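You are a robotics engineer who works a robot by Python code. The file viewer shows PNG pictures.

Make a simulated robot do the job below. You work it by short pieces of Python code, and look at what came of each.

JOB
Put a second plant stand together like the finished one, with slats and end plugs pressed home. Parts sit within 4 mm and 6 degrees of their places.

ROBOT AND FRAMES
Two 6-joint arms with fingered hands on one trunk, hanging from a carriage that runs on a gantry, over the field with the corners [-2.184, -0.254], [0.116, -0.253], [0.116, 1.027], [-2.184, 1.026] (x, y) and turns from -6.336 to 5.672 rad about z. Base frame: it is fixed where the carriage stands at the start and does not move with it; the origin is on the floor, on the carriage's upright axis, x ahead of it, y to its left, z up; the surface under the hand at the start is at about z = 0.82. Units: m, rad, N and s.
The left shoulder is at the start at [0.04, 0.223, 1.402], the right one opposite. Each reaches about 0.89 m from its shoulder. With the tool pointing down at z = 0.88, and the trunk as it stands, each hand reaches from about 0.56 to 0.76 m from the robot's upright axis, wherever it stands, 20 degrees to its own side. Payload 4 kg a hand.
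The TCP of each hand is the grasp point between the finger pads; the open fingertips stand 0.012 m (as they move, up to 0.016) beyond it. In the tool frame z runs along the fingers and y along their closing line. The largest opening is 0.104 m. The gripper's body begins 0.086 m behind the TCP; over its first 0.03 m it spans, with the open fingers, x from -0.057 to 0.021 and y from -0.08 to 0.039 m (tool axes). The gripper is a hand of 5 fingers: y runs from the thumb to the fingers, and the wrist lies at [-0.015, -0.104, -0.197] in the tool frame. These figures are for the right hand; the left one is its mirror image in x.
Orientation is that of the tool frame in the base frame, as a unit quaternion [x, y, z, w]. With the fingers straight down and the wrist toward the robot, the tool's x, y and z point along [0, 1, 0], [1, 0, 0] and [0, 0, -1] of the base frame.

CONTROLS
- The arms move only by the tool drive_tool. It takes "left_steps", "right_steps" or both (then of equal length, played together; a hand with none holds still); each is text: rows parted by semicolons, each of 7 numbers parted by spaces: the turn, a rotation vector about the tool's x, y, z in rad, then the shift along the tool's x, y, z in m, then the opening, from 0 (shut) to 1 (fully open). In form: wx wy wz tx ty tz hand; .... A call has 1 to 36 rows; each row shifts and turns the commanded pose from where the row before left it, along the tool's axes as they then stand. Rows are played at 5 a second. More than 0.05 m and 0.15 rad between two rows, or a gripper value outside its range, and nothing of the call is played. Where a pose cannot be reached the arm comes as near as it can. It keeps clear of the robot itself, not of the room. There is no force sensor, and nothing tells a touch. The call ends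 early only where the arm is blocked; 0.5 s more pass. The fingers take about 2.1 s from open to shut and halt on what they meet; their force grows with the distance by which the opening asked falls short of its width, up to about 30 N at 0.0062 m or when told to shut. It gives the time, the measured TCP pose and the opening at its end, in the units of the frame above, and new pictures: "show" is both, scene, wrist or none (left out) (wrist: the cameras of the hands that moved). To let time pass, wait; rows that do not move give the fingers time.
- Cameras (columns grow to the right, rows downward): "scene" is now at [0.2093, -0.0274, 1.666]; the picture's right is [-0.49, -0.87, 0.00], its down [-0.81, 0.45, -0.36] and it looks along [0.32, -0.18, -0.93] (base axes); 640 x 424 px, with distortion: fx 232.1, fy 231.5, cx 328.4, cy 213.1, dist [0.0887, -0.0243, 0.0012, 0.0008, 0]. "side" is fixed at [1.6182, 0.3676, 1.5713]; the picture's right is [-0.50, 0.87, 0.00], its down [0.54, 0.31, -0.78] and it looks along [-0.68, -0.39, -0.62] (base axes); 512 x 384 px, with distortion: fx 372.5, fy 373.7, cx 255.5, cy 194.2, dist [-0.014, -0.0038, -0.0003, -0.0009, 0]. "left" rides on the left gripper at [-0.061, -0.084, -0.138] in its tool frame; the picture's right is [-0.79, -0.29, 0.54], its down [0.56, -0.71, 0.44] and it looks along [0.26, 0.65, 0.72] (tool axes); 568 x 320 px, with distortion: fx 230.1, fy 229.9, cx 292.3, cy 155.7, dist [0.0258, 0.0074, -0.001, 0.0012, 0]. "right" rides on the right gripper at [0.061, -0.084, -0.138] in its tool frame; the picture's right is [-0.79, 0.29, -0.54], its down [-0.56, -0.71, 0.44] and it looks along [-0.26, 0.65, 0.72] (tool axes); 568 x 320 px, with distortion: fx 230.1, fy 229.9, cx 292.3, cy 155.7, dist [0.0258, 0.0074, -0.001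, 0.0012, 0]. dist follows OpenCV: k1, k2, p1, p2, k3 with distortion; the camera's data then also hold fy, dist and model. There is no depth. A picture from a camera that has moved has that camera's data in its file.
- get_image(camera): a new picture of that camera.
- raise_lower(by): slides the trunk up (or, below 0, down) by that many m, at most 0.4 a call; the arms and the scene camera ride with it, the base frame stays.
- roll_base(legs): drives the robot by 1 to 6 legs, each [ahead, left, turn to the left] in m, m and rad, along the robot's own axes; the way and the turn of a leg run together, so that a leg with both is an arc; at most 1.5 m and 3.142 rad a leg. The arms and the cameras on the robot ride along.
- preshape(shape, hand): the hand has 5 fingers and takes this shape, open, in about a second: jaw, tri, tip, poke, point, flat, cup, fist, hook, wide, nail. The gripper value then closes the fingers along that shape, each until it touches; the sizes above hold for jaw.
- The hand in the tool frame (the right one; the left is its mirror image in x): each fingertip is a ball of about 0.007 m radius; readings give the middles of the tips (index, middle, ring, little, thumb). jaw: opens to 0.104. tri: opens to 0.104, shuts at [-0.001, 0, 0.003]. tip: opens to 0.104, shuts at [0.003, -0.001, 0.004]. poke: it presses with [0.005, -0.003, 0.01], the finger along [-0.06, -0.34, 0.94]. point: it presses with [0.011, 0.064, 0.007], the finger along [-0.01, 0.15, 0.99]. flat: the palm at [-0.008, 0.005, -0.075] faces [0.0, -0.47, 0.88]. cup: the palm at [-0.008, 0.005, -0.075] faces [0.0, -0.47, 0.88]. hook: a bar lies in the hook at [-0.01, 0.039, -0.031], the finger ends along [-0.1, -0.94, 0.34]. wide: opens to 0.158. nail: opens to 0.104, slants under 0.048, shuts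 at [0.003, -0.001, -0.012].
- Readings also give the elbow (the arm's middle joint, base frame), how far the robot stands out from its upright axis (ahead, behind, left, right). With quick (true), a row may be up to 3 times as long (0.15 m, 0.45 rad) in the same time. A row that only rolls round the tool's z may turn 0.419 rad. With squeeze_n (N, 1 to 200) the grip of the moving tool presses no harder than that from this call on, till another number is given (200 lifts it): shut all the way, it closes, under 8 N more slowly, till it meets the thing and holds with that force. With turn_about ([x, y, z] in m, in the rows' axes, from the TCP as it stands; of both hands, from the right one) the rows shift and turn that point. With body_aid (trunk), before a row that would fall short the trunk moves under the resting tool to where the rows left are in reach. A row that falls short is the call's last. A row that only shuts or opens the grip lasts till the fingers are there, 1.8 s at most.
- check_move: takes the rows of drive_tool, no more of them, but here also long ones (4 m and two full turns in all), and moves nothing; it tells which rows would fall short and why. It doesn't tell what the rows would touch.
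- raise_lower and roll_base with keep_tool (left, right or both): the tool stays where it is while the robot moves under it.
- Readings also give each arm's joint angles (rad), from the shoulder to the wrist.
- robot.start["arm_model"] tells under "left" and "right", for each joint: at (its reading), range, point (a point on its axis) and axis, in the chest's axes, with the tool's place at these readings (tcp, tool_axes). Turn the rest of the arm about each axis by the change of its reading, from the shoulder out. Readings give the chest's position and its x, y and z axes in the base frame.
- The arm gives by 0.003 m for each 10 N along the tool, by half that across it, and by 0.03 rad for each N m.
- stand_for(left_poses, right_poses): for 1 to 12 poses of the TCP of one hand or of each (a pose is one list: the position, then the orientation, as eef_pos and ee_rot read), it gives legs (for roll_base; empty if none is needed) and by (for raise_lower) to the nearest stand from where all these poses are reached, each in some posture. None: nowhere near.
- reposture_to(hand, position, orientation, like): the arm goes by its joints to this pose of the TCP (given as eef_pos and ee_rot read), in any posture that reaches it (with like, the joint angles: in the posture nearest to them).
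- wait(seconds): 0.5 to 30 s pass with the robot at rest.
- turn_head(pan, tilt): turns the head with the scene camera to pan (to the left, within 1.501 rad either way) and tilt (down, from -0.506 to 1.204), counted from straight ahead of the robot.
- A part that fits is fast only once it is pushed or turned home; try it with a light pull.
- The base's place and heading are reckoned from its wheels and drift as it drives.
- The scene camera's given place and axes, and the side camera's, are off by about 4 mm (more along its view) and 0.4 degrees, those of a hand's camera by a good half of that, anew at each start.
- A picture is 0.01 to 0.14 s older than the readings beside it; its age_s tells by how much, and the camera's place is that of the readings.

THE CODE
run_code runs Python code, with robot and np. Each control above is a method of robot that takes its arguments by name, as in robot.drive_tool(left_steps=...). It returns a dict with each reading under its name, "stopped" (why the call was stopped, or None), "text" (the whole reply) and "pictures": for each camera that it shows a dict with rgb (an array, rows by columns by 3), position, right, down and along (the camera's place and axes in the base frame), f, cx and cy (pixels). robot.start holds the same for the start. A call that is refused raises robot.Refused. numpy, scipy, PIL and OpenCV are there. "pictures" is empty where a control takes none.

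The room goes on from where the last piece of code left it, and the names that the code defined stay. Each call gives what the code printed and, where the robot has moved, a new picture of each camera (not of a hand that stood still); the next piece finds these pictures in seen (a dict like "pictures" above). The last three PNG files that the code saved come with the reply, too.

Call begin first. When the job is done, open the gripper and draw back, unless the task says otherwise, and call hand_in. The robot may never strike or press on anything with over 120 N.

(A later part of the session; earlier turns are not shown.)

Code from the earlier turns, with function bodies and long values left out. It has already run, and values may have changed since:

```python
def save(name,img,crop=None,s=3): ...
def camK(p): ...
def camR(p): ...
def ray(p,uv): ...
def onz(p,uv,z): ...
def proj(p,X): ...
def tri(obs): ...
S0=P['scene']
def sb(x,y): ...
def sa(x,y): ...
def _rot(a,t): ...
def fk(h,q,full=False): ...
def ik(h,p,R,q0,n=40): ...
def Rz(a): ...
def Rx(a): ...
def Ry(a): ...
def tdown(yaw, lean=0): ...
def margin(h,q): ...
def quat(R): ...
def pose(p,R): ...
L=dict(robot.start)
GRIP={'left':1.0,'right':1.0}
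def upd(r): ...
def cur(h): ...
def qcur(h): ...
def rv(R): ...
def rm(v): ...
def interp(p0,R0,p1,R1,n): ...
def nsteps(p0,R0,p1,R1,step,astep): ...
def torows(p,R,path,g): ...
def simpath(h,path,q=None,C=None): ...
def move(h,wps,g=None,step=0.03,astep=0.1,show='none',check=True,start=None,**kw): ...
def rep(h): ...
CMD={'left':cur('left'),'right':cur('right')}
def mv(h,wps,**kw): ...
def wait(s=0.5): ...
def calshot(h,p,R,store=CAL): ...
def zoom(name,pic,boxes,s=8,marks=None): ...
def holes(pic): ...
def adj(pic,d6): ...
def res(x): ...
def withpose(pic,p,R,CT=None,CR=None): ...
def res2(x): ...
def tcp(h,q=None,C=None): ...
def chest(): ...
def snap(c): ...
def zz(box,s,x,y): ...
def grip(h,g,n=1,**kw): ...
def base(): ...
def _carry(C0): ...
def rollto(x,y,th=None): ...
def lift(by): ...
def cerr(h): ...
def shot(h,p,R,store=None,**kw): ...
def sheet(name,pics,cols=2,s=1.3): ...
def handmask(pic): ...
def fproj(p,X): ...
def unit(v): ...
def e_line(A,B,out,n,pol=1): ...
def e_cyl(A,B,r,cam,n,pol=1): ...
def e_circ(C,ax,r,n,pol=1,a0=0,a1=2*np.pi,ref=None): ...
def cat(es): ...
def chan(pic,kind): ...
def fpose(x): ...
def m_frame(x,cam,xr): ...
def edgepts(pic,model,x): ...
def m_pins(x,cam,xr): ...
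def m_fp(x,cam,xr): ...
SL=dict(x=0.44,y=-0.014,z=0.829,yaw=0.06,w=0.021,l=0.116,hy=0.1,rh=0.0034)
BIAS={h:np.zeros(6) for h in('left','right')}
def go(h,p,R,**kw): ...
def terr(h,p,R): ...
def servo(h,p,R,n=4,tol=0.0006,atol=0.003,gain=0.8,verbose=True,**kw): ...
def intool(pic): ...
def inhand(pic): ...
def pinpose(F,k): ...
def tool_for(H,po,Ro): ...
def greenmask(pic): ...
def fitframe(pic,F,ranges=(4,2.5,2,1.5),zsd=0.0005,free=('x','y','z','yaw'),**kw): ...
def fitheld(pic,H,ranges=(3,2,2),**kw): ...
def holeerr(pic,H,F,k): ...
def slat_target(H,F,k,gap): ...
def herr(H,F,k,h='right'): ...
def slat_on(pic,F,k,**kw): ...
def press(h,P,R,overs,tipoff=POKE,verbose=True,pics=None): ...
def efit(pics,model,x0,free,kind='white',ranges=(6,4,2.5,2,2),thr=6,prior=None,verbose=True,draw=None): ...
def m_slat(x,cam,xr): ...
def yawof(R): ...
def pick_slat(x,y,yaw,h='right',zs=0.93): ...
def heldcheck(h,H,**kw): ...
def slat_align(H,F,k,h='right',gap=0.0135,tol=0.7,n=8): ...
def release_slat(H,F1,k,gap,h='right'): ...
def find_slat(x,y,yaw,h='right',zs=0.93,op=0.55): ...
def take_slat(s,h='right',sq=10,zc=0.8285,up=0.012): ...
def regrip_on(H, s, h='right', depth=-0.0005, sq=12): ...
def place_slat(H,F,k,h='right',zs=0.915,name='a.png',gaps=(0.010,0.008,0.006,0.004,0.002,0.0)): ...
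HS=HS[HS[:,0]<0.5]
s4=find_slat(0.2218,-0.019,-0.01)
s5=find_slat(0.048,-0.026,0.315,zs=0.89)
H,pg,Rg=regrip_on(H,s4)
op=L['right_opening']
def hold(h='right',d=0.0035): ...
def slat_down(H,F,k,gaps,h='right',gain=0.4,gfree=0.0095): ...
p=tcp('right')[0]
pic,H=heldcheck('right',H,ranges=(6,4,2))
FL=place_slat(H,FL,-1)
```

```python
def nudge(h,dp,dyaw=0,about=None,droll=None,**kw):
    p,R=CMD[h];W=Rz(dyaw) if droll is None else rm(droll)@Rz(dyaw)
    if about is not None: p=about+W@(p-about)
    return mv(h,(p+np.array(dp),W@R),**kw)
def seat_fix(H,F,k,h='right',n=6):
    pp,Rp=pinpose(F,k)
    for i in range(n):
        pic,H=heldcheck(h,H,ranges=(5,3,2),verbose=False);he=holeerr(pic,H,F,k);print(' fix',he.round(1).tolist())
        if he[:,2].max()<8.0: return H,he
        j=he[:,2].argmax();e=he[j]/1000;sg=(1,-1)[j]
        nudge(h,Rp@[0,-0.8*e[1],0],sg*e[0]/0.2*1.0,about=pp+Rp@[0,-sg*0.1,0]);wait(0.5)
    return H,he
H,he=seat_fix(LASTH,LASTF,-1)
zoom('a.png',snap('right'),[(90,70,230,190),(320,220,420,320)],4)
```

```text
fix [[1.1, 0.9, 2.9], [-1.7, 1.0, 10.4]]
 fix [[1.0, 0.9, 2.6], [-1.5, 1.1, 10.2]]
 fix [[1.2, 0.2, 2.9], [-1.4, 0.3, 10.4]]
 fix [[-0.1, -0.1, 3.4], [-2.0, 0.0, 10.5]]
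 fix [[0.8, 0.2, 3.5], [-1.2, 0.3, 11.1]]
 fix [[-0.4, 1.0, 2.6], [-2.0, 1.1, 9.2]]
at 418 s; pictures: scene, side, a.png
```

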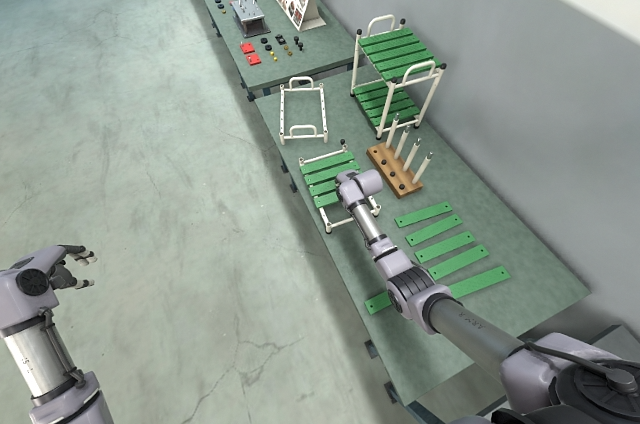

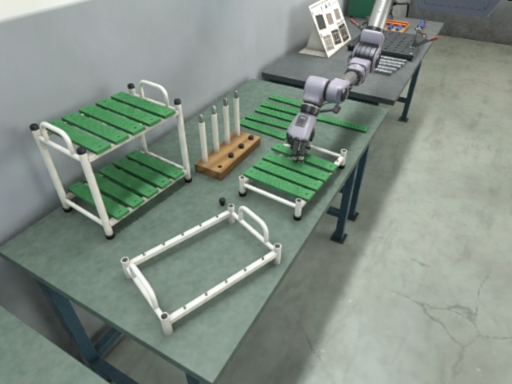

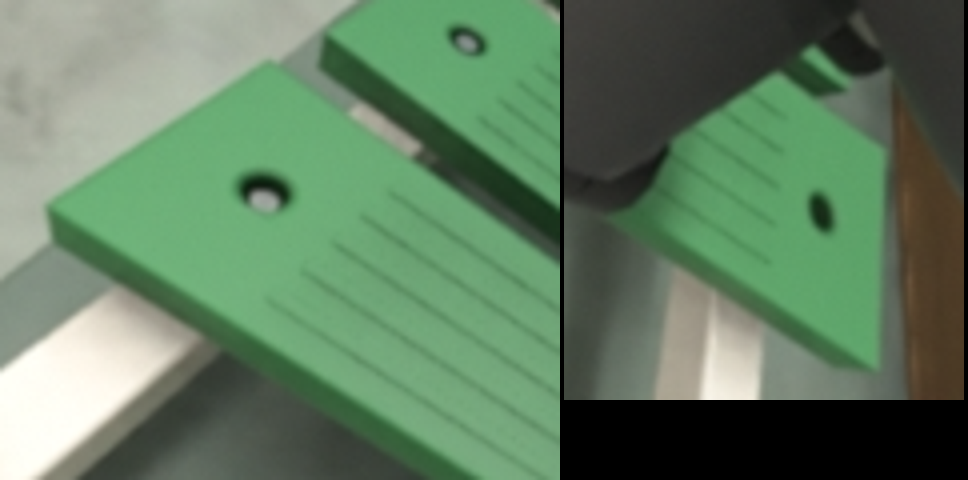

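```python
pic=snap('right');Fq=fitframe(pic,LASTF);print(LASTF['x'],LASTF['y'],LASTF['yaw']);H=fitheld(pic,H);print(holeerr(pic,H,Fq,-1))
Hn=dict(H,yaw=-0.01,roll=-0.01,x=0,y=0.0006)
pic,e=release_slat(Hn,LASTF,-1,0.006)
zoom('a.png',pic,[(90,90,230,210),(310,220,410,320)],4)
```

```text
{'x': 0.6768, 'y': -0.0185, 'z': 0.8887, 'yaw': -0.066} n 45 mad 0.15
0.676723983224561 -0.019160013158624523 -0.06910570152547629
{'x': -0.003, 'y': 0.0021, 'z': 0.0004, 'yaw': -0.057, 'pitch': -0.0133, 'roll': -0.0413} n 102 mad 0.15
[[ 0.1418 -0.2678  3.4051]
 [-1.4336 -0.1362 10.4861]]
{'x': 0.6183, 'y': -0.0125, 'z': 0.8843, 'yaw': -0.0995, 'roll': -0.0465, 'pitch': 0.0011} n 104 mad 0.17
rests [[0.3, 2.0, -0.3], [-5.8, 2.3, 9.0]]
at 424 s; pictures: scene, right, side, a.png
```

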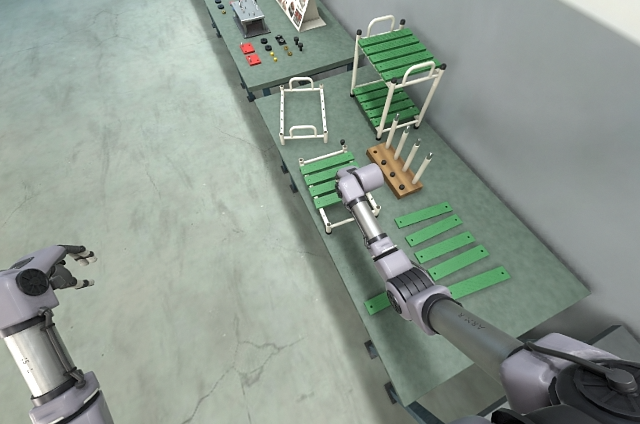

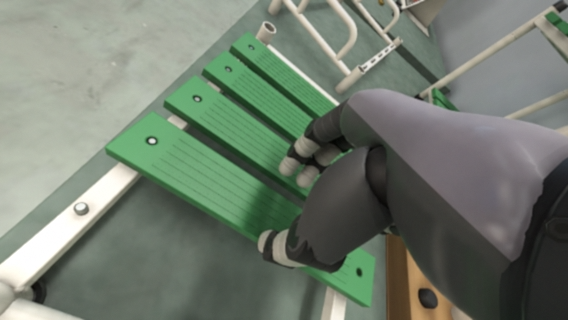

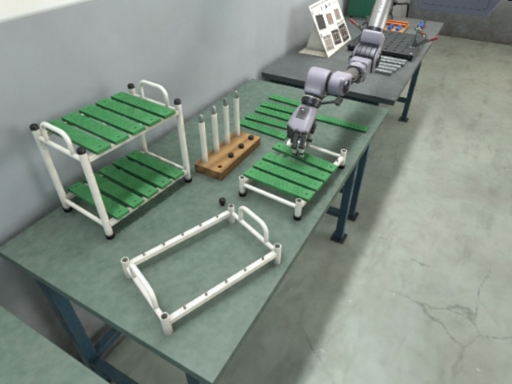

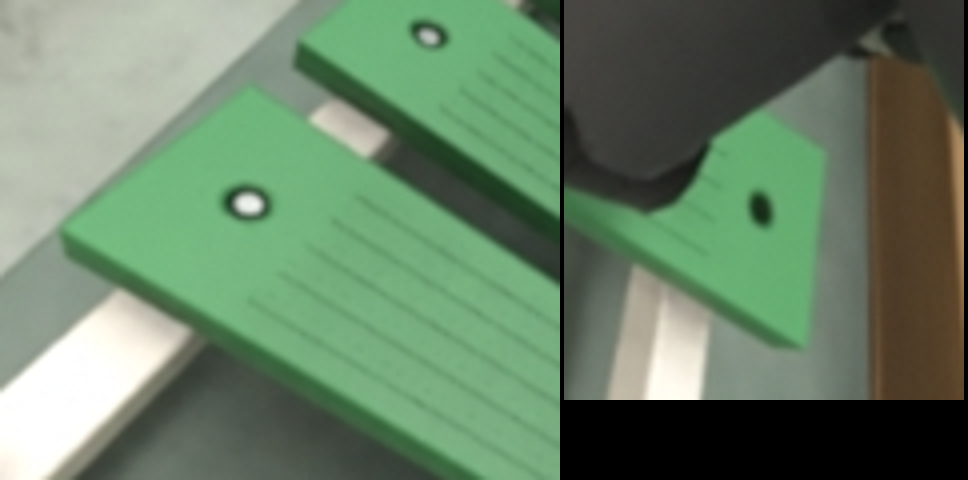

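```python
k=-1;pic=snap('right');Fq=fitframe(pic,LASTF,ranges=(5,3,2,1.5))
go('right',tcp('right')[0]+[0,0,0.02],tdown(Fq['yaw']));upd(robot.preshape(shape='poke',hand='right'));GRIP['right']=1.0
pp,Rp=pinpose(Fq,k);Rt=tdown(Fq['yaw']);BALL=np.array([0.006,0.001,0.004])
def ballgo(lx,ly,z,**kw):
    P=pp+Rp@[lx,ly,0];P[2]=z;go('right',P-Rt@BALL,Rt,**kw);return P-Rt@BALL
ballgo(-0.042,-0.06,0.93);t=ballgo(-0.042,-0.06,0.886,step=0.01);servo('right',t,Rt,n=2,gain=0.7)
def slatstate(k,F,pic=None,z0=0.013):
    pic=pic or snap('right');pp,Rp=pinpose(F,k)
    s=efit([pic],m_slat,dict(SL,x=pp[0]-0.002,y=pp[1],z=pp[2]+z0,yaw=F['yaw']-0.015,pitch=0,roll=-0.02),['x','y','z','yaw','roll'],kind='green',ranges=(7,4,2.5,2,1.5),verbose=False)
    o,R=fpose(s);e=np.array([Rp.T@(o+R@[0,sg*.1,-0.0095]-(pp+Rp@[0,sg*.1,0])) for sg in(1,-1)])*1000
    print('rests',e.round(1).tolist(),s['_n'],round(s['_mad'],2));return e
slatstate(k,Fq)
for lx in(-0.038,-0.036,-0.034,-0.033,-0.032,-0.031,-0.030,-0.029,-0.028):
    t=ballgo(lx,-0.06,0.886,step=0.002);wait(0.5);print(lx,(terr('right',t,Rt)*1000).round(1)[:3],end=' ')
    e=slatstate(k,Fq)
    if e[1,2]<5 or e[1,0]>1.0: break
zoom('a.png',snap('right'),[(20,60,440,320)],3)
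```

```text
{'x': 0.6773, 'y': -0.0169, 'z': 0.8875, 'yaw': -0.0687} n 48 mad 0.16
 servo [ 0.5  0.3 -0.3 -4.5  5.3  0.9]
 servo [-0.3  0.2 -1.1  4.4  2.9  1.5]
rests [[-0.5, -1.1, 1.4], [-5.5, -0.8, 10.0]] 82 0.09
-0.038 [-1.  -0.   0.9] rests [[0.2, -1.2, 1.9], [-5.5, -0.9, 11.0]] 83 0.09
-0.036 [-0.7 -0.4  1.3] rests [[-0.1, -2.2, 2.7], [-5.5, -2.0, 11.6]] 83 0.11
-0.034 [-1.2  0.1  0.1] rests [[0.0, -1.7, 1.7], [-5.6, -1.4, 11.0]] 82 0.11
-0.033 [-1.7 -0.1 -1. ] rests [[-0.8, -1.6, 0.8], [-6.0, -1.3, 9.6]] 83 0.08
-0.032 [-0.8  0.6 -1.2] rests [[-0.4, -1.2, 1.7], [-5.7, -0.9, 10.4]] 82 0.1
-0.031 [-0.2 -0.2 -0.4] rests [[0.6, -1.1, 2.8], [-3.6, -0.9, 10.9]] 84 0.1
-0.03 [-0.6  0.5 -1. ] rests [[0.4, -0.4, 1.8], [-3.1, -0.2, 10.4]] 84 0.09
-0.029 [-1.6  0.5 -1. ] rests [[0.3, -0.6, 2.0], [-2.7, -0.4, 10.0]] 83 0.11
-0.028 [-0.5 -0.1 -1.3] rests [[0.5, -1.0, 1.3], [-0.5, -1.0, 2.2]] 84 0.1
at 440 s; pictures: scene, right, side, a.png
```

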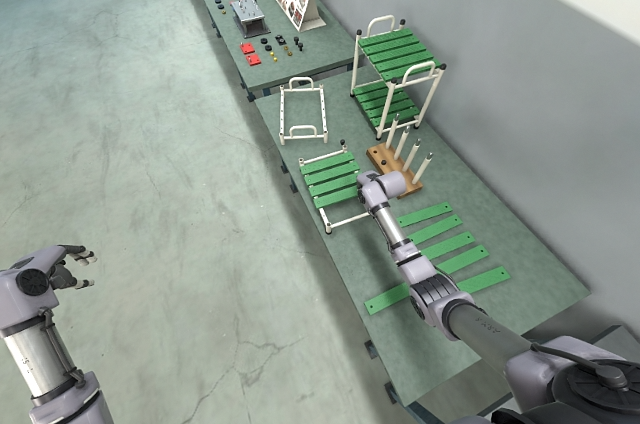

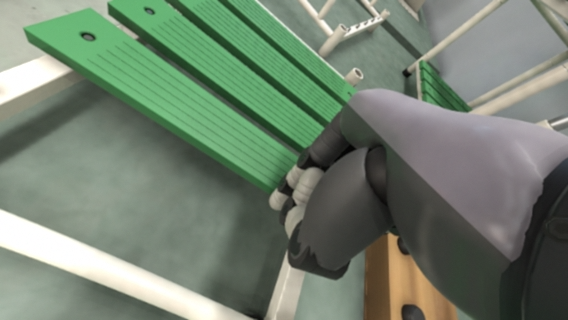

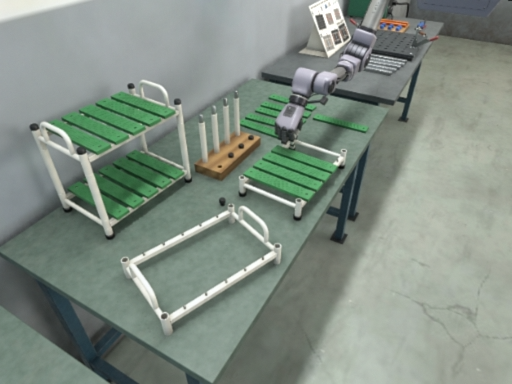

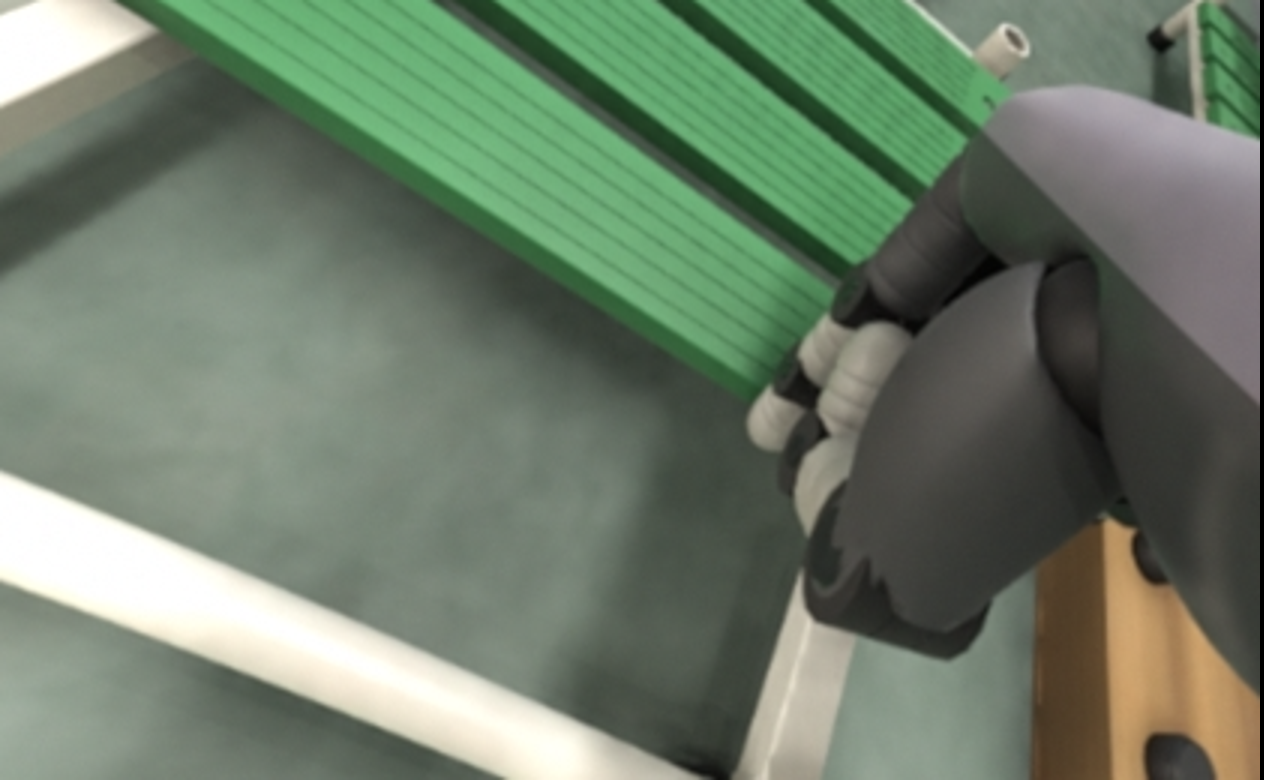

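```python
ballgo(-0.04,-0.06,0.888,step=0.004);ballgo(-0.04,-0.06,0.94,step=0.015)
FL=dict(Fq,covered=(-1,0,1,2),z=0.8885)
upd(robot.preshape(shape='tri',hand='right'));grip('right',0.55)
go('right',[0.45,-0.04,0.94],tdown(0))
rollto(-0.19,0.16)
sR=find_slat(0.222,-0.275,-0.02)
s4=find_slat(0.2234,-0.019,-0.011)
```

```text
base [-0.1911  0.1599  0.0006] [-0.192, 0.1591, 0.001]
{'x': 0.224, 'y': -0.2742, 'z': 0.8296, 'yaw': -0.0102} n 102 mad 0.11
{'x': 0.2221, 'y': -0.0193, 'z': 0.8285, 'yaw': -0.0101} n 86 mad 0.09
at 460 s; pictures: scene, right, left, side
```

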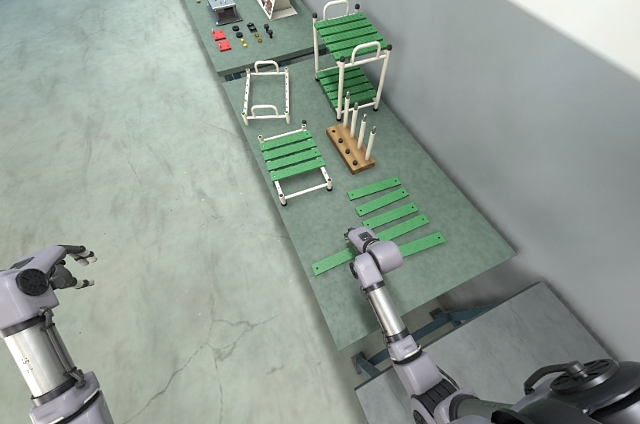

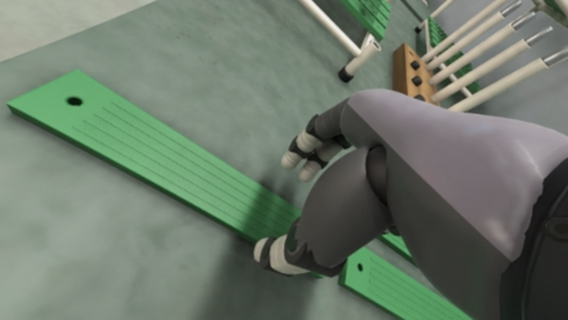

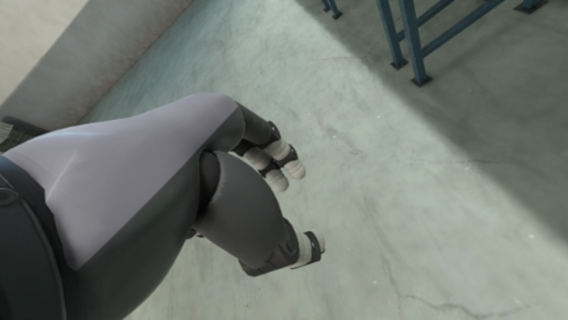

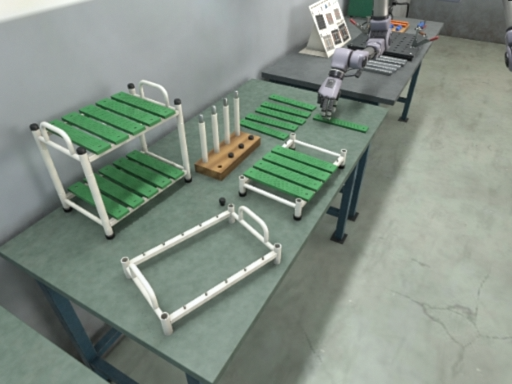

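```python
print(tcp('right')[0],CMD['right'][0],qcur('right'),BIAS['right'])
r=upd(robot.drive_tool(right_steps='0 0 0 0 0 -0.02 0.55'));print(r['text'][:300]);print(tcp('right')[0],qcur('right'))
print([k for k in r if k not in robot.start])
```

```text
[ 0.224  -0.0674  0.8592] [ 0.2297 -0.0261  0.8627] [-0.197 -0.157  1.85  -0.136 -1.004 -0.035] [ 0.0074 -0.0063  0.0027 -0.0013  0.0029 -0.0006]
t: 460.4
left_eef_pos: [0.4013, 0.5845, 1.0757]
left_ee_rot: [0.707, 0.707, -0.001, 0.001]
left_opening: 0.0424
left_shape: tri
left_fingertips: [[-0.0077, 0.0284, 0.0039], [0.0101, 0.028, 0.0045], [0.0263, -0.0069, -0.0564], [0.0431, -0.0087, -0.0623], [0.0005, -0.0292, 0.0028]]
left_joint angles: 
[ 0.2246 -0.0694  0.8798] [-0.195 -0.161  1.915 -0.134 -1.066 -0.047]
["right joints allow a turn about the tool's z of"]
at 460 s; pictures: scene, right, side
```

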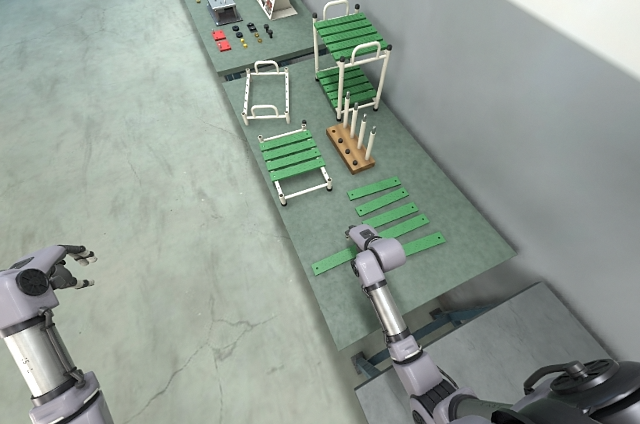

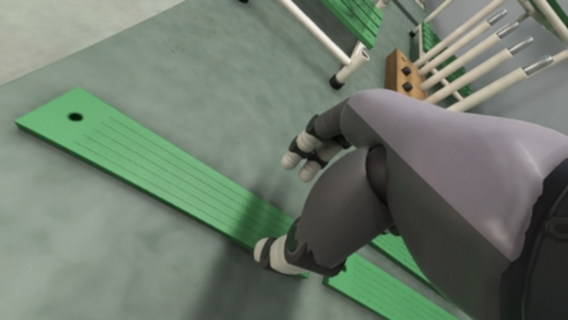

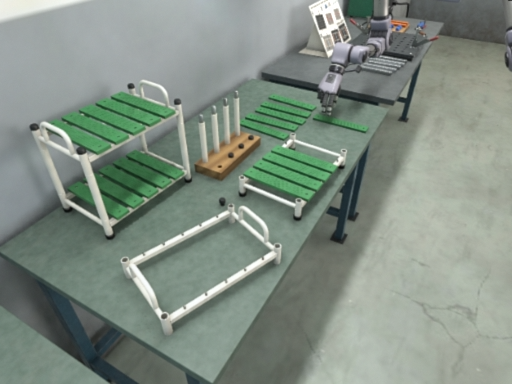

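```python
STD=set(robot.start)|{"right joints allow a turn about the tool's z of","left joints allow a turn about the tool's z of",'err'}
def resync(h):
    CMD[h]=tcp(h);BIAS[h]=np.zeros(6)
def upd(r):
    for k,v in r.items():
        if k not in('pictures',): L[k]=v
    ex={k:v for k,v in r.items() if k not in STD}
    if ex: print('EXTRA',ex)
    if r.get('stopped'): print('STOPPED:',r['stopped'])
    return r
def go(h,p,R,slack=0.009,**kw):
    b=BIAS[h];r=mv(h,(np.array(p)+b[:3],rm(b[3:])@R),**kw)
    if r.get('stopped'): resync(h);raise RuntimeError('stopped '+str(r['stopped']))
    e=terr(h,np.array(p),R)
    if np.linalg.norm(e[:3])>slack or np.linalg.norm(e[3:])>0.06:
        wait(0.5);e=terr(h,np.array(p),R)
        if np.linalg.norm(e[:3])>slack or np.linalg.norm(e[3:])>0.06:
            raise RuntimeError('off target %s q=%s | %s'%((e*1000).round(1),qcur(h),r['text'][-300:]))
    return r
resync('right')
go('right',[0.224,-0.12,0.90],tdown(0));print(cerr('right'))
rollto(-0.19,0.235);print(cerr('right'))
sR=find_slat(0.224,-0.274,-0.01,zs=0.89)
s4=find_slat(0.2221,-0.0193,-0.01,zs=0.89);print(qcur('right'))
H,pg,Rg=take_slat(s4,zc=0.8298)
H,pg,Rg=regrip_on(H,sR,depth=-0.0012)
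```

```text
[-0.7 -0.6  2.3 -3.3 -3.7  3.7]
base [-0.1895  0.2347  0.0027] [-0.191, 0.2334, -0.001]
[-0.8  0.2  2.2 -2.5 -3.7  4.9]
{'x': 0.2232, 'y': -0.2736, 'z': 0.8297, 'yaw': -0.0102} n 101 mad 0.12
{'x': 0.2226, 'y': -0.0185, 'z': 0.8302, 'yaw': -0.0115} n 101 mad 0.11
[-0.216 -0.061  1.88  -0.054 -1.016 -0.017]
at slat [ 1.9  0.4  2.7  4.1 -3.7  1.1] 0.8325
{'x': -0.0005, 'y': -0.0, 'z': -0.0031, 'yaw': -0.0026, 'pitch': 0.0077, 'roll': -0.0078} n 100 mad 0.10
0.0424 [0.0077, 0.0239, 0.0044] [-0.0108, 0.0243, 0.0044] [-0.0017, -0.0344, 0.0032]
{'x': -0.0033, 'y': 0.0, 'z': -0.0034, 'yaw': -0.0038, 'pitch': 0.0033, 'roll': -0.011} n 102 mad 0.12
{'x': -0.0037, 'y': -0.0002, 'z': -0.0033, 'yaw': -0.0049, 'pitch': 0.0179, 'roll': 0.0041} n 101 mad 0.12
0.0349
set down [1.9 1.2 0.3 1.9 3.4 4.5]
{'x': 0.225, 'y': -0.2724, 'z': 0.8402, 'yaw': -0.0144} n 102 mad 0.11
{'x': -0.0001, 'y': 0.0001, 'z': -0.0017, 'yaw': 0.0008, 'pitch': 0.0088, 'roll': -0.0141} n 99 mad 0.12
opening 0.0365
at 497 s; pictures: scene, right, left, side
```

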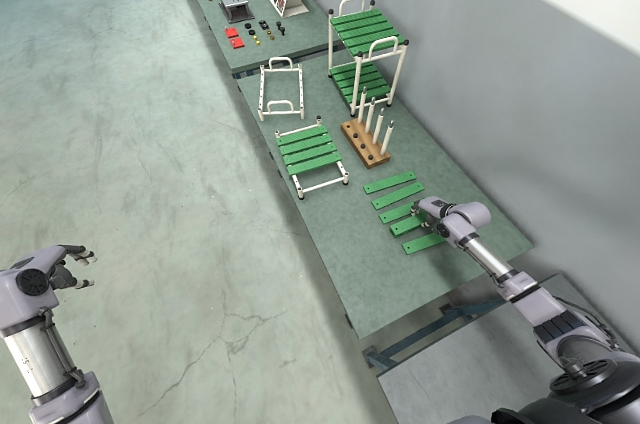

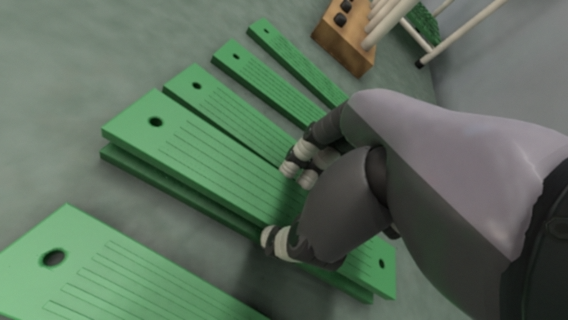

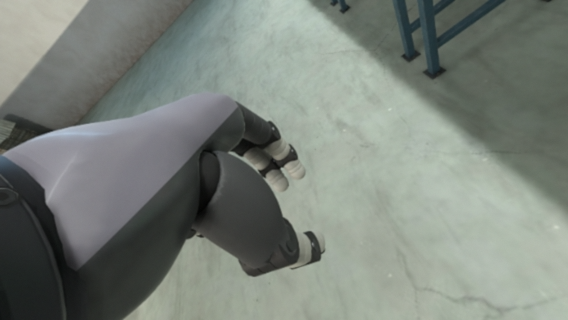

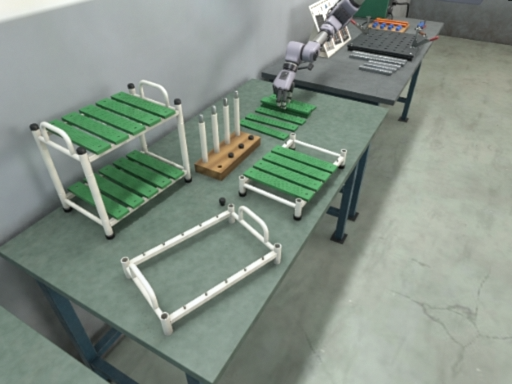

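```python
grip('right',0.0,1,squeeze_n=15)
go('right',[0.225,-0.27,0.865],tdown(-0.02),step=0.01)
go('right',[0.25,-0.05,0.865],tdown(-0.05),step=0.025)
rollto(-0.02,0.27)
p=tcp('right')[0];print(p)
go('right',[p[0],p[1],0.917],tdown(-0.06),step=0.015);pic,H=heldcheck('right',H,ranges=(6,4,2))
k=-2;pt,Rt=slat_target(H,FL,k,0.028)
go('right',[pt[0],pt[1],0.917],Rt,step=0.02);go('right',pt,Rt,step=0.01);wait(0.5)
def holepx(pic):
    h=holes(pic);return [h[np.nanargmin(np.linalg.norm(h[:,:2]-np.array(c),axis=1)),:2].round(2).tolist() for c in((157,120),(381,265))]
for i in range(5):
    go('right',pt+[0,0,0.005],Rt,step=0.005);go('right',pt,Rt,step=0.003);wait(0.5)
    pic,H=heldcheck('right',H);print(holepx(pic),L['right_opening'],L['right_fingertips'][:2])
F1=fitframe(pic,FL,ranges=(7,4,2.5,2,1.5),draw='a.png')
```

```text
base [-0.0219  0.2693  0.0027] [-0.0211, 0.268, 0.005]
[ 0.4181 -0.0172  0.8627]
{'x': 0.0002, 'y': 0.0001, 'z': -0.002, 'yaw': 0.0008, 'pitch': 0.0164, 'roll': -0.0127} n 95 mad 0.13
{'x': -0.0, 'y': 0.0006, 'z': -0.0021, 'yaw': -0.0121, 'pitch': 0.0163, 'roll': 0.0011} n 85 mad 0.18
[[156.7, 118.88], [378.7, 264.68]] 0.0353 [[0.0077, 0.0249, 0.004], [-0.0097, 0.0249, 0.0038]]
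{'x': 0.0001, 'y': 0.0007, 'z': -0.0023, 'yaw': -0.0127, 'pitch': 0.0147, 'roll': -0.0003} n 85 mad 0.16
[[156.67, 118.89], [378.67, 264.63]] 0.0353 [[0.0077, 0.0249, 0.004], [-0.0097, 0.0249, 0.0038]]
{'x': -0.0001, 'y': 0.0006, 'z': -0.0022, 'yaw': -0.0135, 'pitch': 0.0151, 'roll': -0.0056} n 86 mad 0.16
[[156.53, 119.42], [379.41, 264.86]] 0.0358 [[0.0077, 0.0249, 0.004], [-0.0104, 0.0244, 0.0042]]
{'x': -0.0002, 'y': 0.0005, 'z': -0.0021, 'yaw': -0.0128, 'pitch': 0.0148, 'roll': -0.0042} n 86 mad 0.12
[[156.59, 119.37], [379.44, 264.93]] 0.0358 [[0.0077, 0.0249, 0.004], [-0.0104, 0.0244, 0.0042]]
{'x': -0.0001, 'y': 0.0006, 'z': -0.0022, 'yaw': -0.0133, 'pitch': 0.0117, 'roll': -0.0054} n 87 mad 0.14
[[156.61, 119.35], [379.38, 264.89]] 0.0358 [[0.0077, 0.0249, 0.004], [-0.0104, 0.0244, 0.0042]]
{'x': 0.6781, 'y': -0.0188, 'z': 0.889, 'yaw': -0.0687} n 84 mad 0.21
at 516 s; pictures: scene, right, left, side, a.png
```

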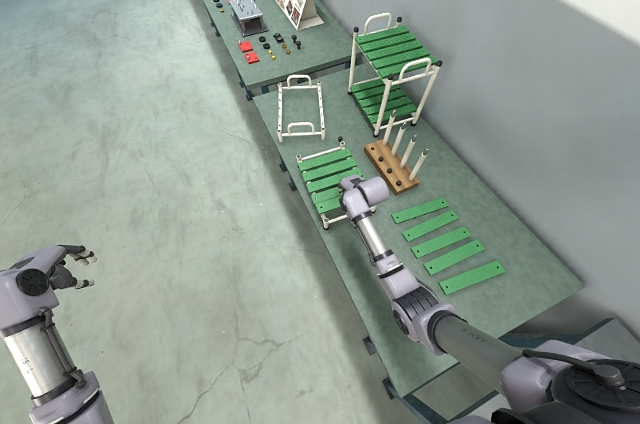

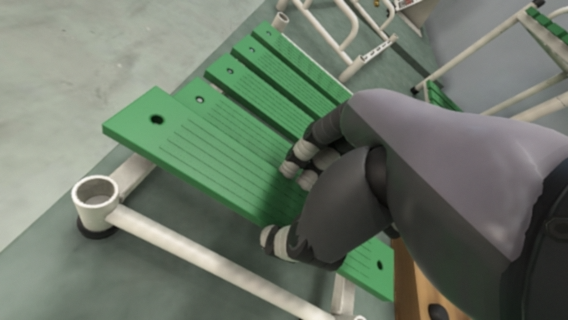

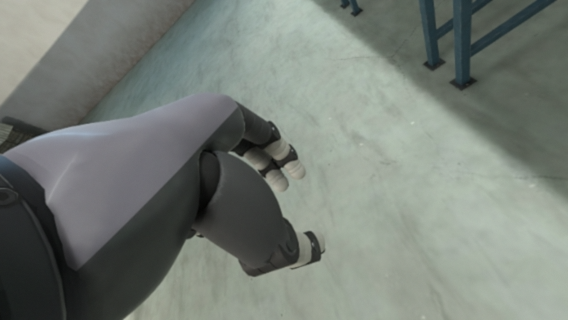

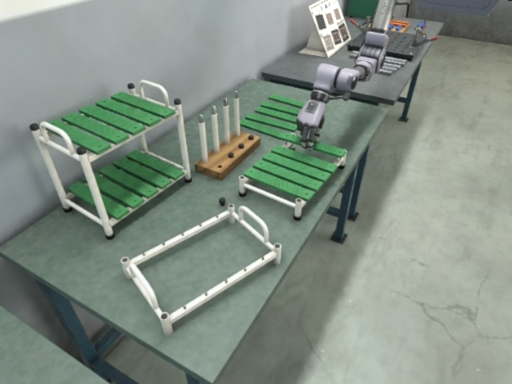

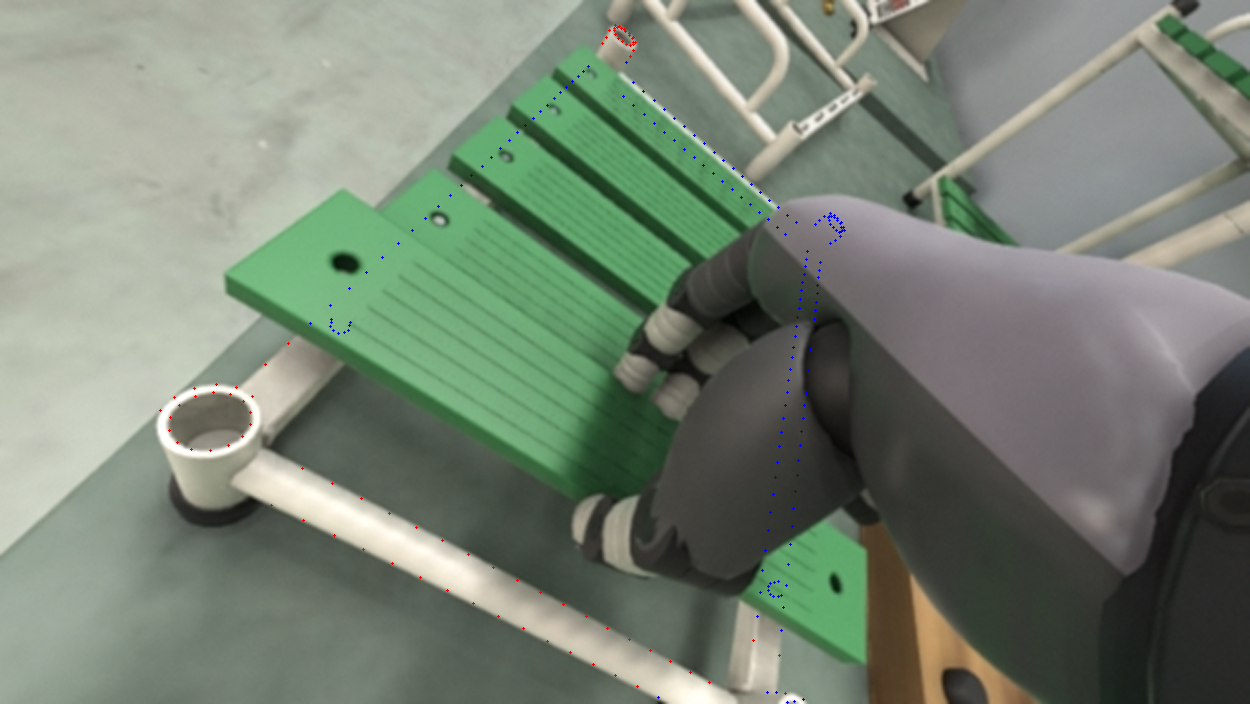

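```python
YB=-0.004
def both(h,H,F,k):
    pic,H=heldcheck(h,H,ranges=(5,3,2),verbose=False)
    Fq=fitframe(pic,F,ranges=(3,2,1.5),zsd=0.0007,verbose=False)
    if Fq['_n']<24 or Fq['_mad']>0.4 or abs(Fq['yaw']-F['yaw'])>0.008: print('weak frame fit',Fq['_n']);Fq=F
    Fq=dict(Fq,yaw=0.5*(Fq['yaw']+F['yaw']))
    he=holeerr(pic,H,Fq,k);he[:,0]+=np.array([1,-1])*YB*100
    return pic,H,Fq,he
def place2(H,F,k,h='right',name='a.png',g0=0.0130,tol=0.75):
    pt,Rt=slat_target(H,F,k,g0);go(h,pt,Rt,step=0.004);wait(0.5)
    for i in range(12):
        pic,H,Fq,he=both(h,H,F,k);print(' al',he.round(1).tolist(),'Hz %.4f'%H['z'])
        e=he/1000;ez=e[:,2]-g0
        if np.linalg.norm(he[:,:2],axis=1).max()<tol and np.abs(ez).max()<0.0018: break
        Rp=Rz(F['yaw']);dyaw=(e[0,0]-e[1,0])/0.2;droll=-(ez[0]-ez[1])/0.2
        dp=-Rp@np.array([e[:,0].mean(),e[:,1].mean(),ez.mean()])*0.7
        dyaw=0.7*dyaw if abs(dyaw)>0.003 else 0;droll=0.7*droll if abs(droll)>0.008 else 0
        BIAS[h]+=np.r_[dp,Rp@[droll,0,dyaw]]
        go(h,pt+[0,0,0.004],Rt,step=0.004,slack=0.015);go(h,pt,Rt,step=0.002,slack=0.015);wait(0.5)
    else: raise AssertionError('not aligned')
    z0=tcp(h)[0][2]-he[:,2].mean()/1000
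    for gap in(0.0085,0.006,0.004,0.002,0.0):
        go(h,pt+[0,0,gap-g0],Rt,step=0.0025,slack=0.015);wait(0.5)
        pic,H,Fq,he=both(h,H,F,k);print(' gap',gap,he.round(1).tolist())
        globals()['LASTH']=H
        if he[:,2].mean()-gap*1000>1.6 and gap<0.007 or np.ptp(he[:,2])>5: break
    if he[:,2].max()>9.0:
        zoom(name,pic,[(90,70,230,190),(320,220,420,320)],4);raise AssertionError('not on pins')
    g=max(gap,he[:,2].mean()/1000-0.0008)
    go(h,pt+[0,0,g-g0],Rt,step=0.003,slack=0.015);grip(h,0.43,2)
    go(h,pt+[0,0,0.008],Rt,step=0.004,slack=0.015);go(h,pt+[0,0,0.02],Rt,step=0.01,slack=0.015);wait(0.5)
    pic=snap(h);Fq=fitframe(pic,F,verbose=False);e=slatstate(k,Fq,pic)
    zoom(name,pic,[(90,90,230,210),(310,220,410,320)],4)
    return dict(F,covered=tuple(F.get('covered',()))+(k,))
FL=place2(H,F1,-2)
```

```text
al [[-0.7, -0.7, 14.1], [1.2, -0.7, 12.7]] Hz -0.0020
 al [[-1.4, 0.1, 13.4], [2.1, 0.1, 11.4]] Hz -0.0019
 al [[-0.1, -0.4, 13.5], [-0.6, -0.4, 13.7]] Hz -0.0020
 al [[3.3, 0.2, 10.9], [-1.6, 0.4, 14.5]] Hz -0.0019
 al [[-1.7, -0.5, 9.8], [3.6, -0.4, 15.0]] Hz -0.0024
 al [[-0.8, 0.5, 13.4], [-0.6, 0.5, 14.3]] Hz -0.0020
 al [[0.1, 0.2, 12.9], [0.3, 0.2, 13.8]] Hz -0.0020
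 gap 0.0085 [[1.8, 0.6, 9.2], [-1.3, 0.6, 9.6]]
 gap 0.006 [[1.8, 0.3, 9.6], [-1.0, 0.4, 9.7]]
Traceback (most recent call last):
  File "code51", line 36, in <module>
    FL=place2(H,F1,-2)
  File "code51", line 29, in place2
    zoom(name,pic,[(90,70,230,190),(320,220,420,320)],4);raise AssertionError('not on pins')
                                                         ^^^^^^^^^^^^^^^^^^^^^^^^^^^^^^^^^^^
AssertionError: not on pins
at 533 s; pictures: scene, right, side, a.png
```

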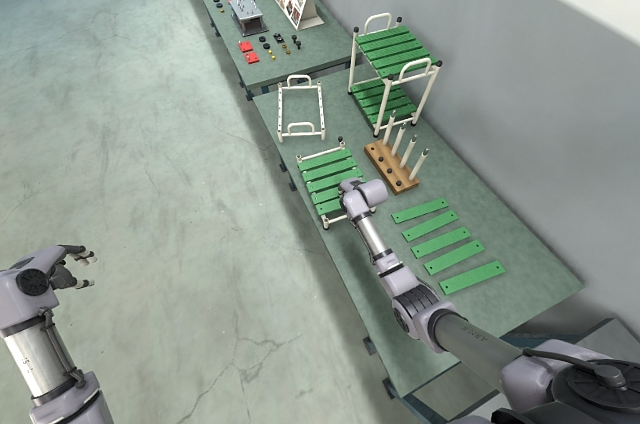

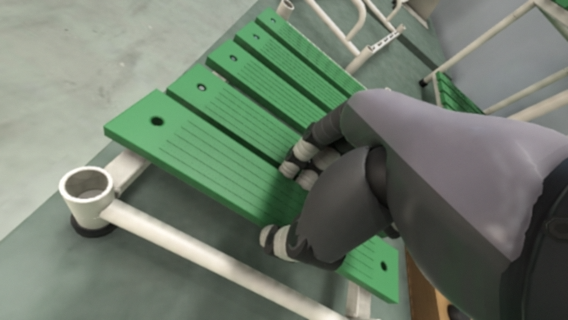

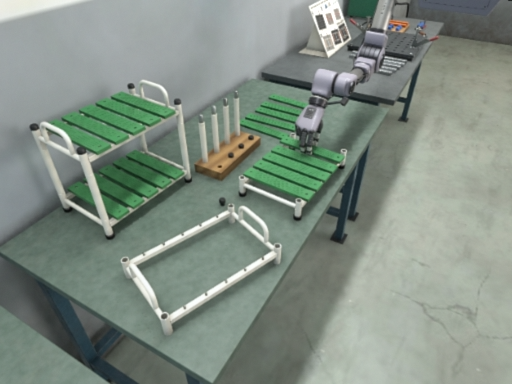

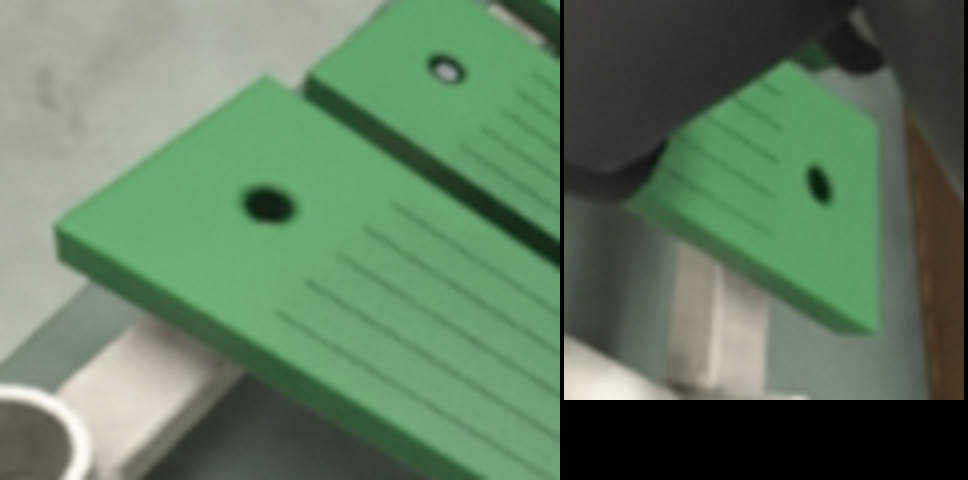

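```python
H=LASTH;pt,Rt=slat_target(H,F1,-2,0.017);resync('right')
go('right',pt,Rt,step=0.003);wait(0.5)
def log(tag):
    global H
    pic,H=heldcheck('right',H,ranges=(5,3,2),verbose=False);f=np.array(L['right_fingertips'])*1000
    print(tag,'yaw %.3f roll %.3f z %.4f'%(H['yaw'],H['roll'],H['z']),f[0],f[1],f[4],L['right_opening'])
for i in range(5): wait(0.5);log('wait')
for i in range(4): go('right',pt+[0,0,0.004],Rt,step=0.004);go('right',pt,Rt,step=0.002);wait(0.5);log('updown')
for i in range(4): go('right',pt,Rz(0.008*(-1)**i)@Rt);wait(0.5);log('yaw')
```

```text
wait yaw -0.007 roll -0.013 z -0.0021 [ 8.2 25.6  3.9] [-9.8 24.   4.4] [  0.1 -26.9   2.9] 0.0352
wait yaw -0.008 roll -0.014 z -0.0021 [ 8.2 25.6  3.9] [-9.8 24.   4.4] [  0.1 -26.9   2.9] 0.0352
wait yaw -0.008 roll -0.014 z -0.0022 [ 8.2 25.6  3.9] [-9.8 24.   4.4] [  0.1 -26.9   2.9] 0.0352
wait yaw -0.008 roll -0.014 z -0.0022 [ 8.2 25.6  3.9] [-9.8 24.   4.4] [  0.1 -26.9   2.9] 0.0352
wait yaw -0.009 roll -0.013 z -0.0021 [ 8.2 25.6  3.9] [-9.8 24.   4.4] [  0.1 -26.9   2.9] 0.0347
updown yaw -0.016 roll -0.017 z -0.0022 [ 8.2 25.6  3.9] [-10.1  23.9   3.4] [  0.3 -27.1   3.3] 0.0346
updown yaw -0.014 roll -0.012 z -0.0020 [ 8.2 25.6  3.9] [-10.1  23.9   3.4] [  0.3 -27.1   3.3] 0.0346
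updown yaw -0.015 roll -0.014 z -0.0021 [ 8.2 25.6  3.9] [-10.1  23.9   3.4] [  0.3 -27.1   3.3] 0.0346
updown yaw -0.016 roll -0.016 z -0.0022 [ 8.2 25.6  3.9] [-10.1  23.9   3.4] [  0.3 -27.1   3.3] 0.0346
yaw yaw -0.014 roll -0.013 z -0.0020 [ 8.2 25.6  3.9] [-10.1  23.9   3.4] [  0.3 -27.1   3.3] 0.0346
yaw yaw -0.016 roll -0.016 z -0.0022 [ 8.2 25.6  3.9] [-10.1  23.9   3.4] [  0.3 -27.1   3.3] 0.0346
yaw yaw -0.015 roll -0.015 z -0.0021 [ 8.2 25.6  3.9] [-10.1  23.9   3.4] [  0.3 -27.1   3.3] 0.0346
yaw yaw -0.016 roll -0.018 z -0.0023 [ 8.2 25.6  3.9] [-10.1  23.9   3.4] [  0.3 -27.1   3.3] 0.0346
at 551 s; pictures: scene, right, side
```

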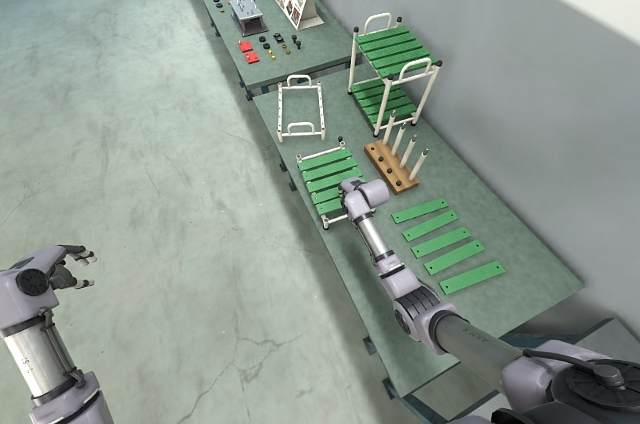

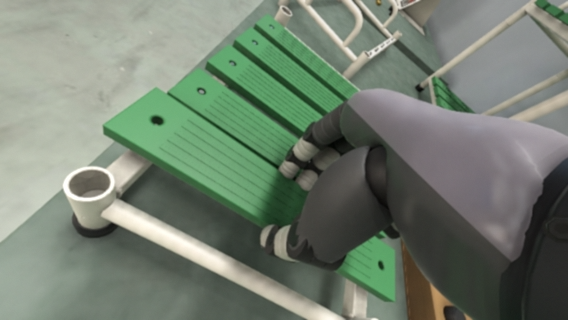

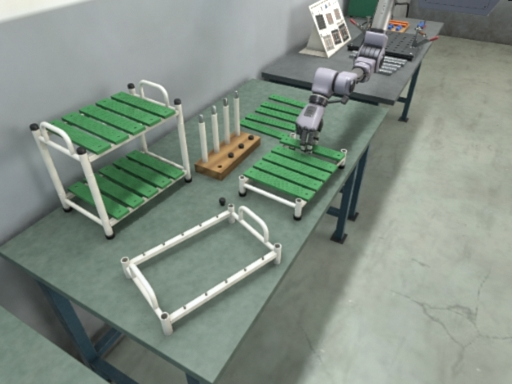

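```python
pt,Rt=slat_target(H,F1,-2,0.013);PL=[]
for i in range(6):
    go('right',pt+[0,0,0.004],Rt,step=0.004);go('right',pt,Rt,step=0.002);wait(0.5)
    pic,H,Fq,he=both('right',H,F1,-2);PL.append(pic)
    print('yaw %.3f roll %.3f pitch %.3f z %.4f'%(H['yaw'],H['roll'],H['pitch'],H['z']),holepx(pic),he.round(1).tolist(),H['_n'],round(H['_mad'],2),L['right_fingertips'][1])
fitheld(pic,H,draw='a.png');
```

```text
yaw -0.014 roll -0.013 pitch 0.013 z -0.0021 [[156.77, 120.18], [380.58, 264.86]] [[-1.4, 0.2, 12.1], [-1.0, 0.2, 11.5]] 100 0.15 [-0.0101, 0.0239, 0.0034]
yaw -0.015 roll -0.015 pitch 0.012 z -0.0021 [[156.8, 120.18], [380.61, 264.88]] [[-0.8, 0.2, 10.9], [-0.6, 0.2, 10.5]] 100 0.13 [-0.0101, 0.0239, 0.0034]
yaw -0.014 roll -0.013 pitch 0.013 z -0.0020 [[156.85, 120.23], [380.66, 264.87]] [[-0.2, -0.2, 11.4], [0.2, -0.2, 10.4]] 100 0.15 [-0.0101, 0.0239, 0.0034]
yaw -0.015 roll -0.014 pitch 0.013 z -0.0021 [[156.81, 120.24], [380.62, 264.92]] [[-1.8, -0.8, 12.9], [-1.6, -0.8, 12.6]] 100 0.14 [-0.0101, 0.0239, 0.0034]
yaw -0.004 roll -0.019 pitch 0.012 z -0.0018 [[155.67, 122.14], [381.61, 264.16]] [[-1.6, 0.7, 11.8], [0.7, 0.7, 12.5]] 99 0.18 [-0.0101, 0.0239, 0.0034]
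yaw -0.023 roll -0.020 pitch 0.010 z -0.0018 [[157.09, 119.82], [381.3, 266.16]] [[-0.1, 0.5, 9.8], [-1.6, 0.6, 10.6]] 100 0.15 [-0.0101, 0.0239, 0.0034]
{'x': -0.0002, 'y': 0.0005, 'z': -0.0019, 'yaw': -0.0228, 'pitch': 0.0096, 'roll': -0.0204} n 100 mad 0.15
at 564 s; pictures: scene, right, side, a.png
```

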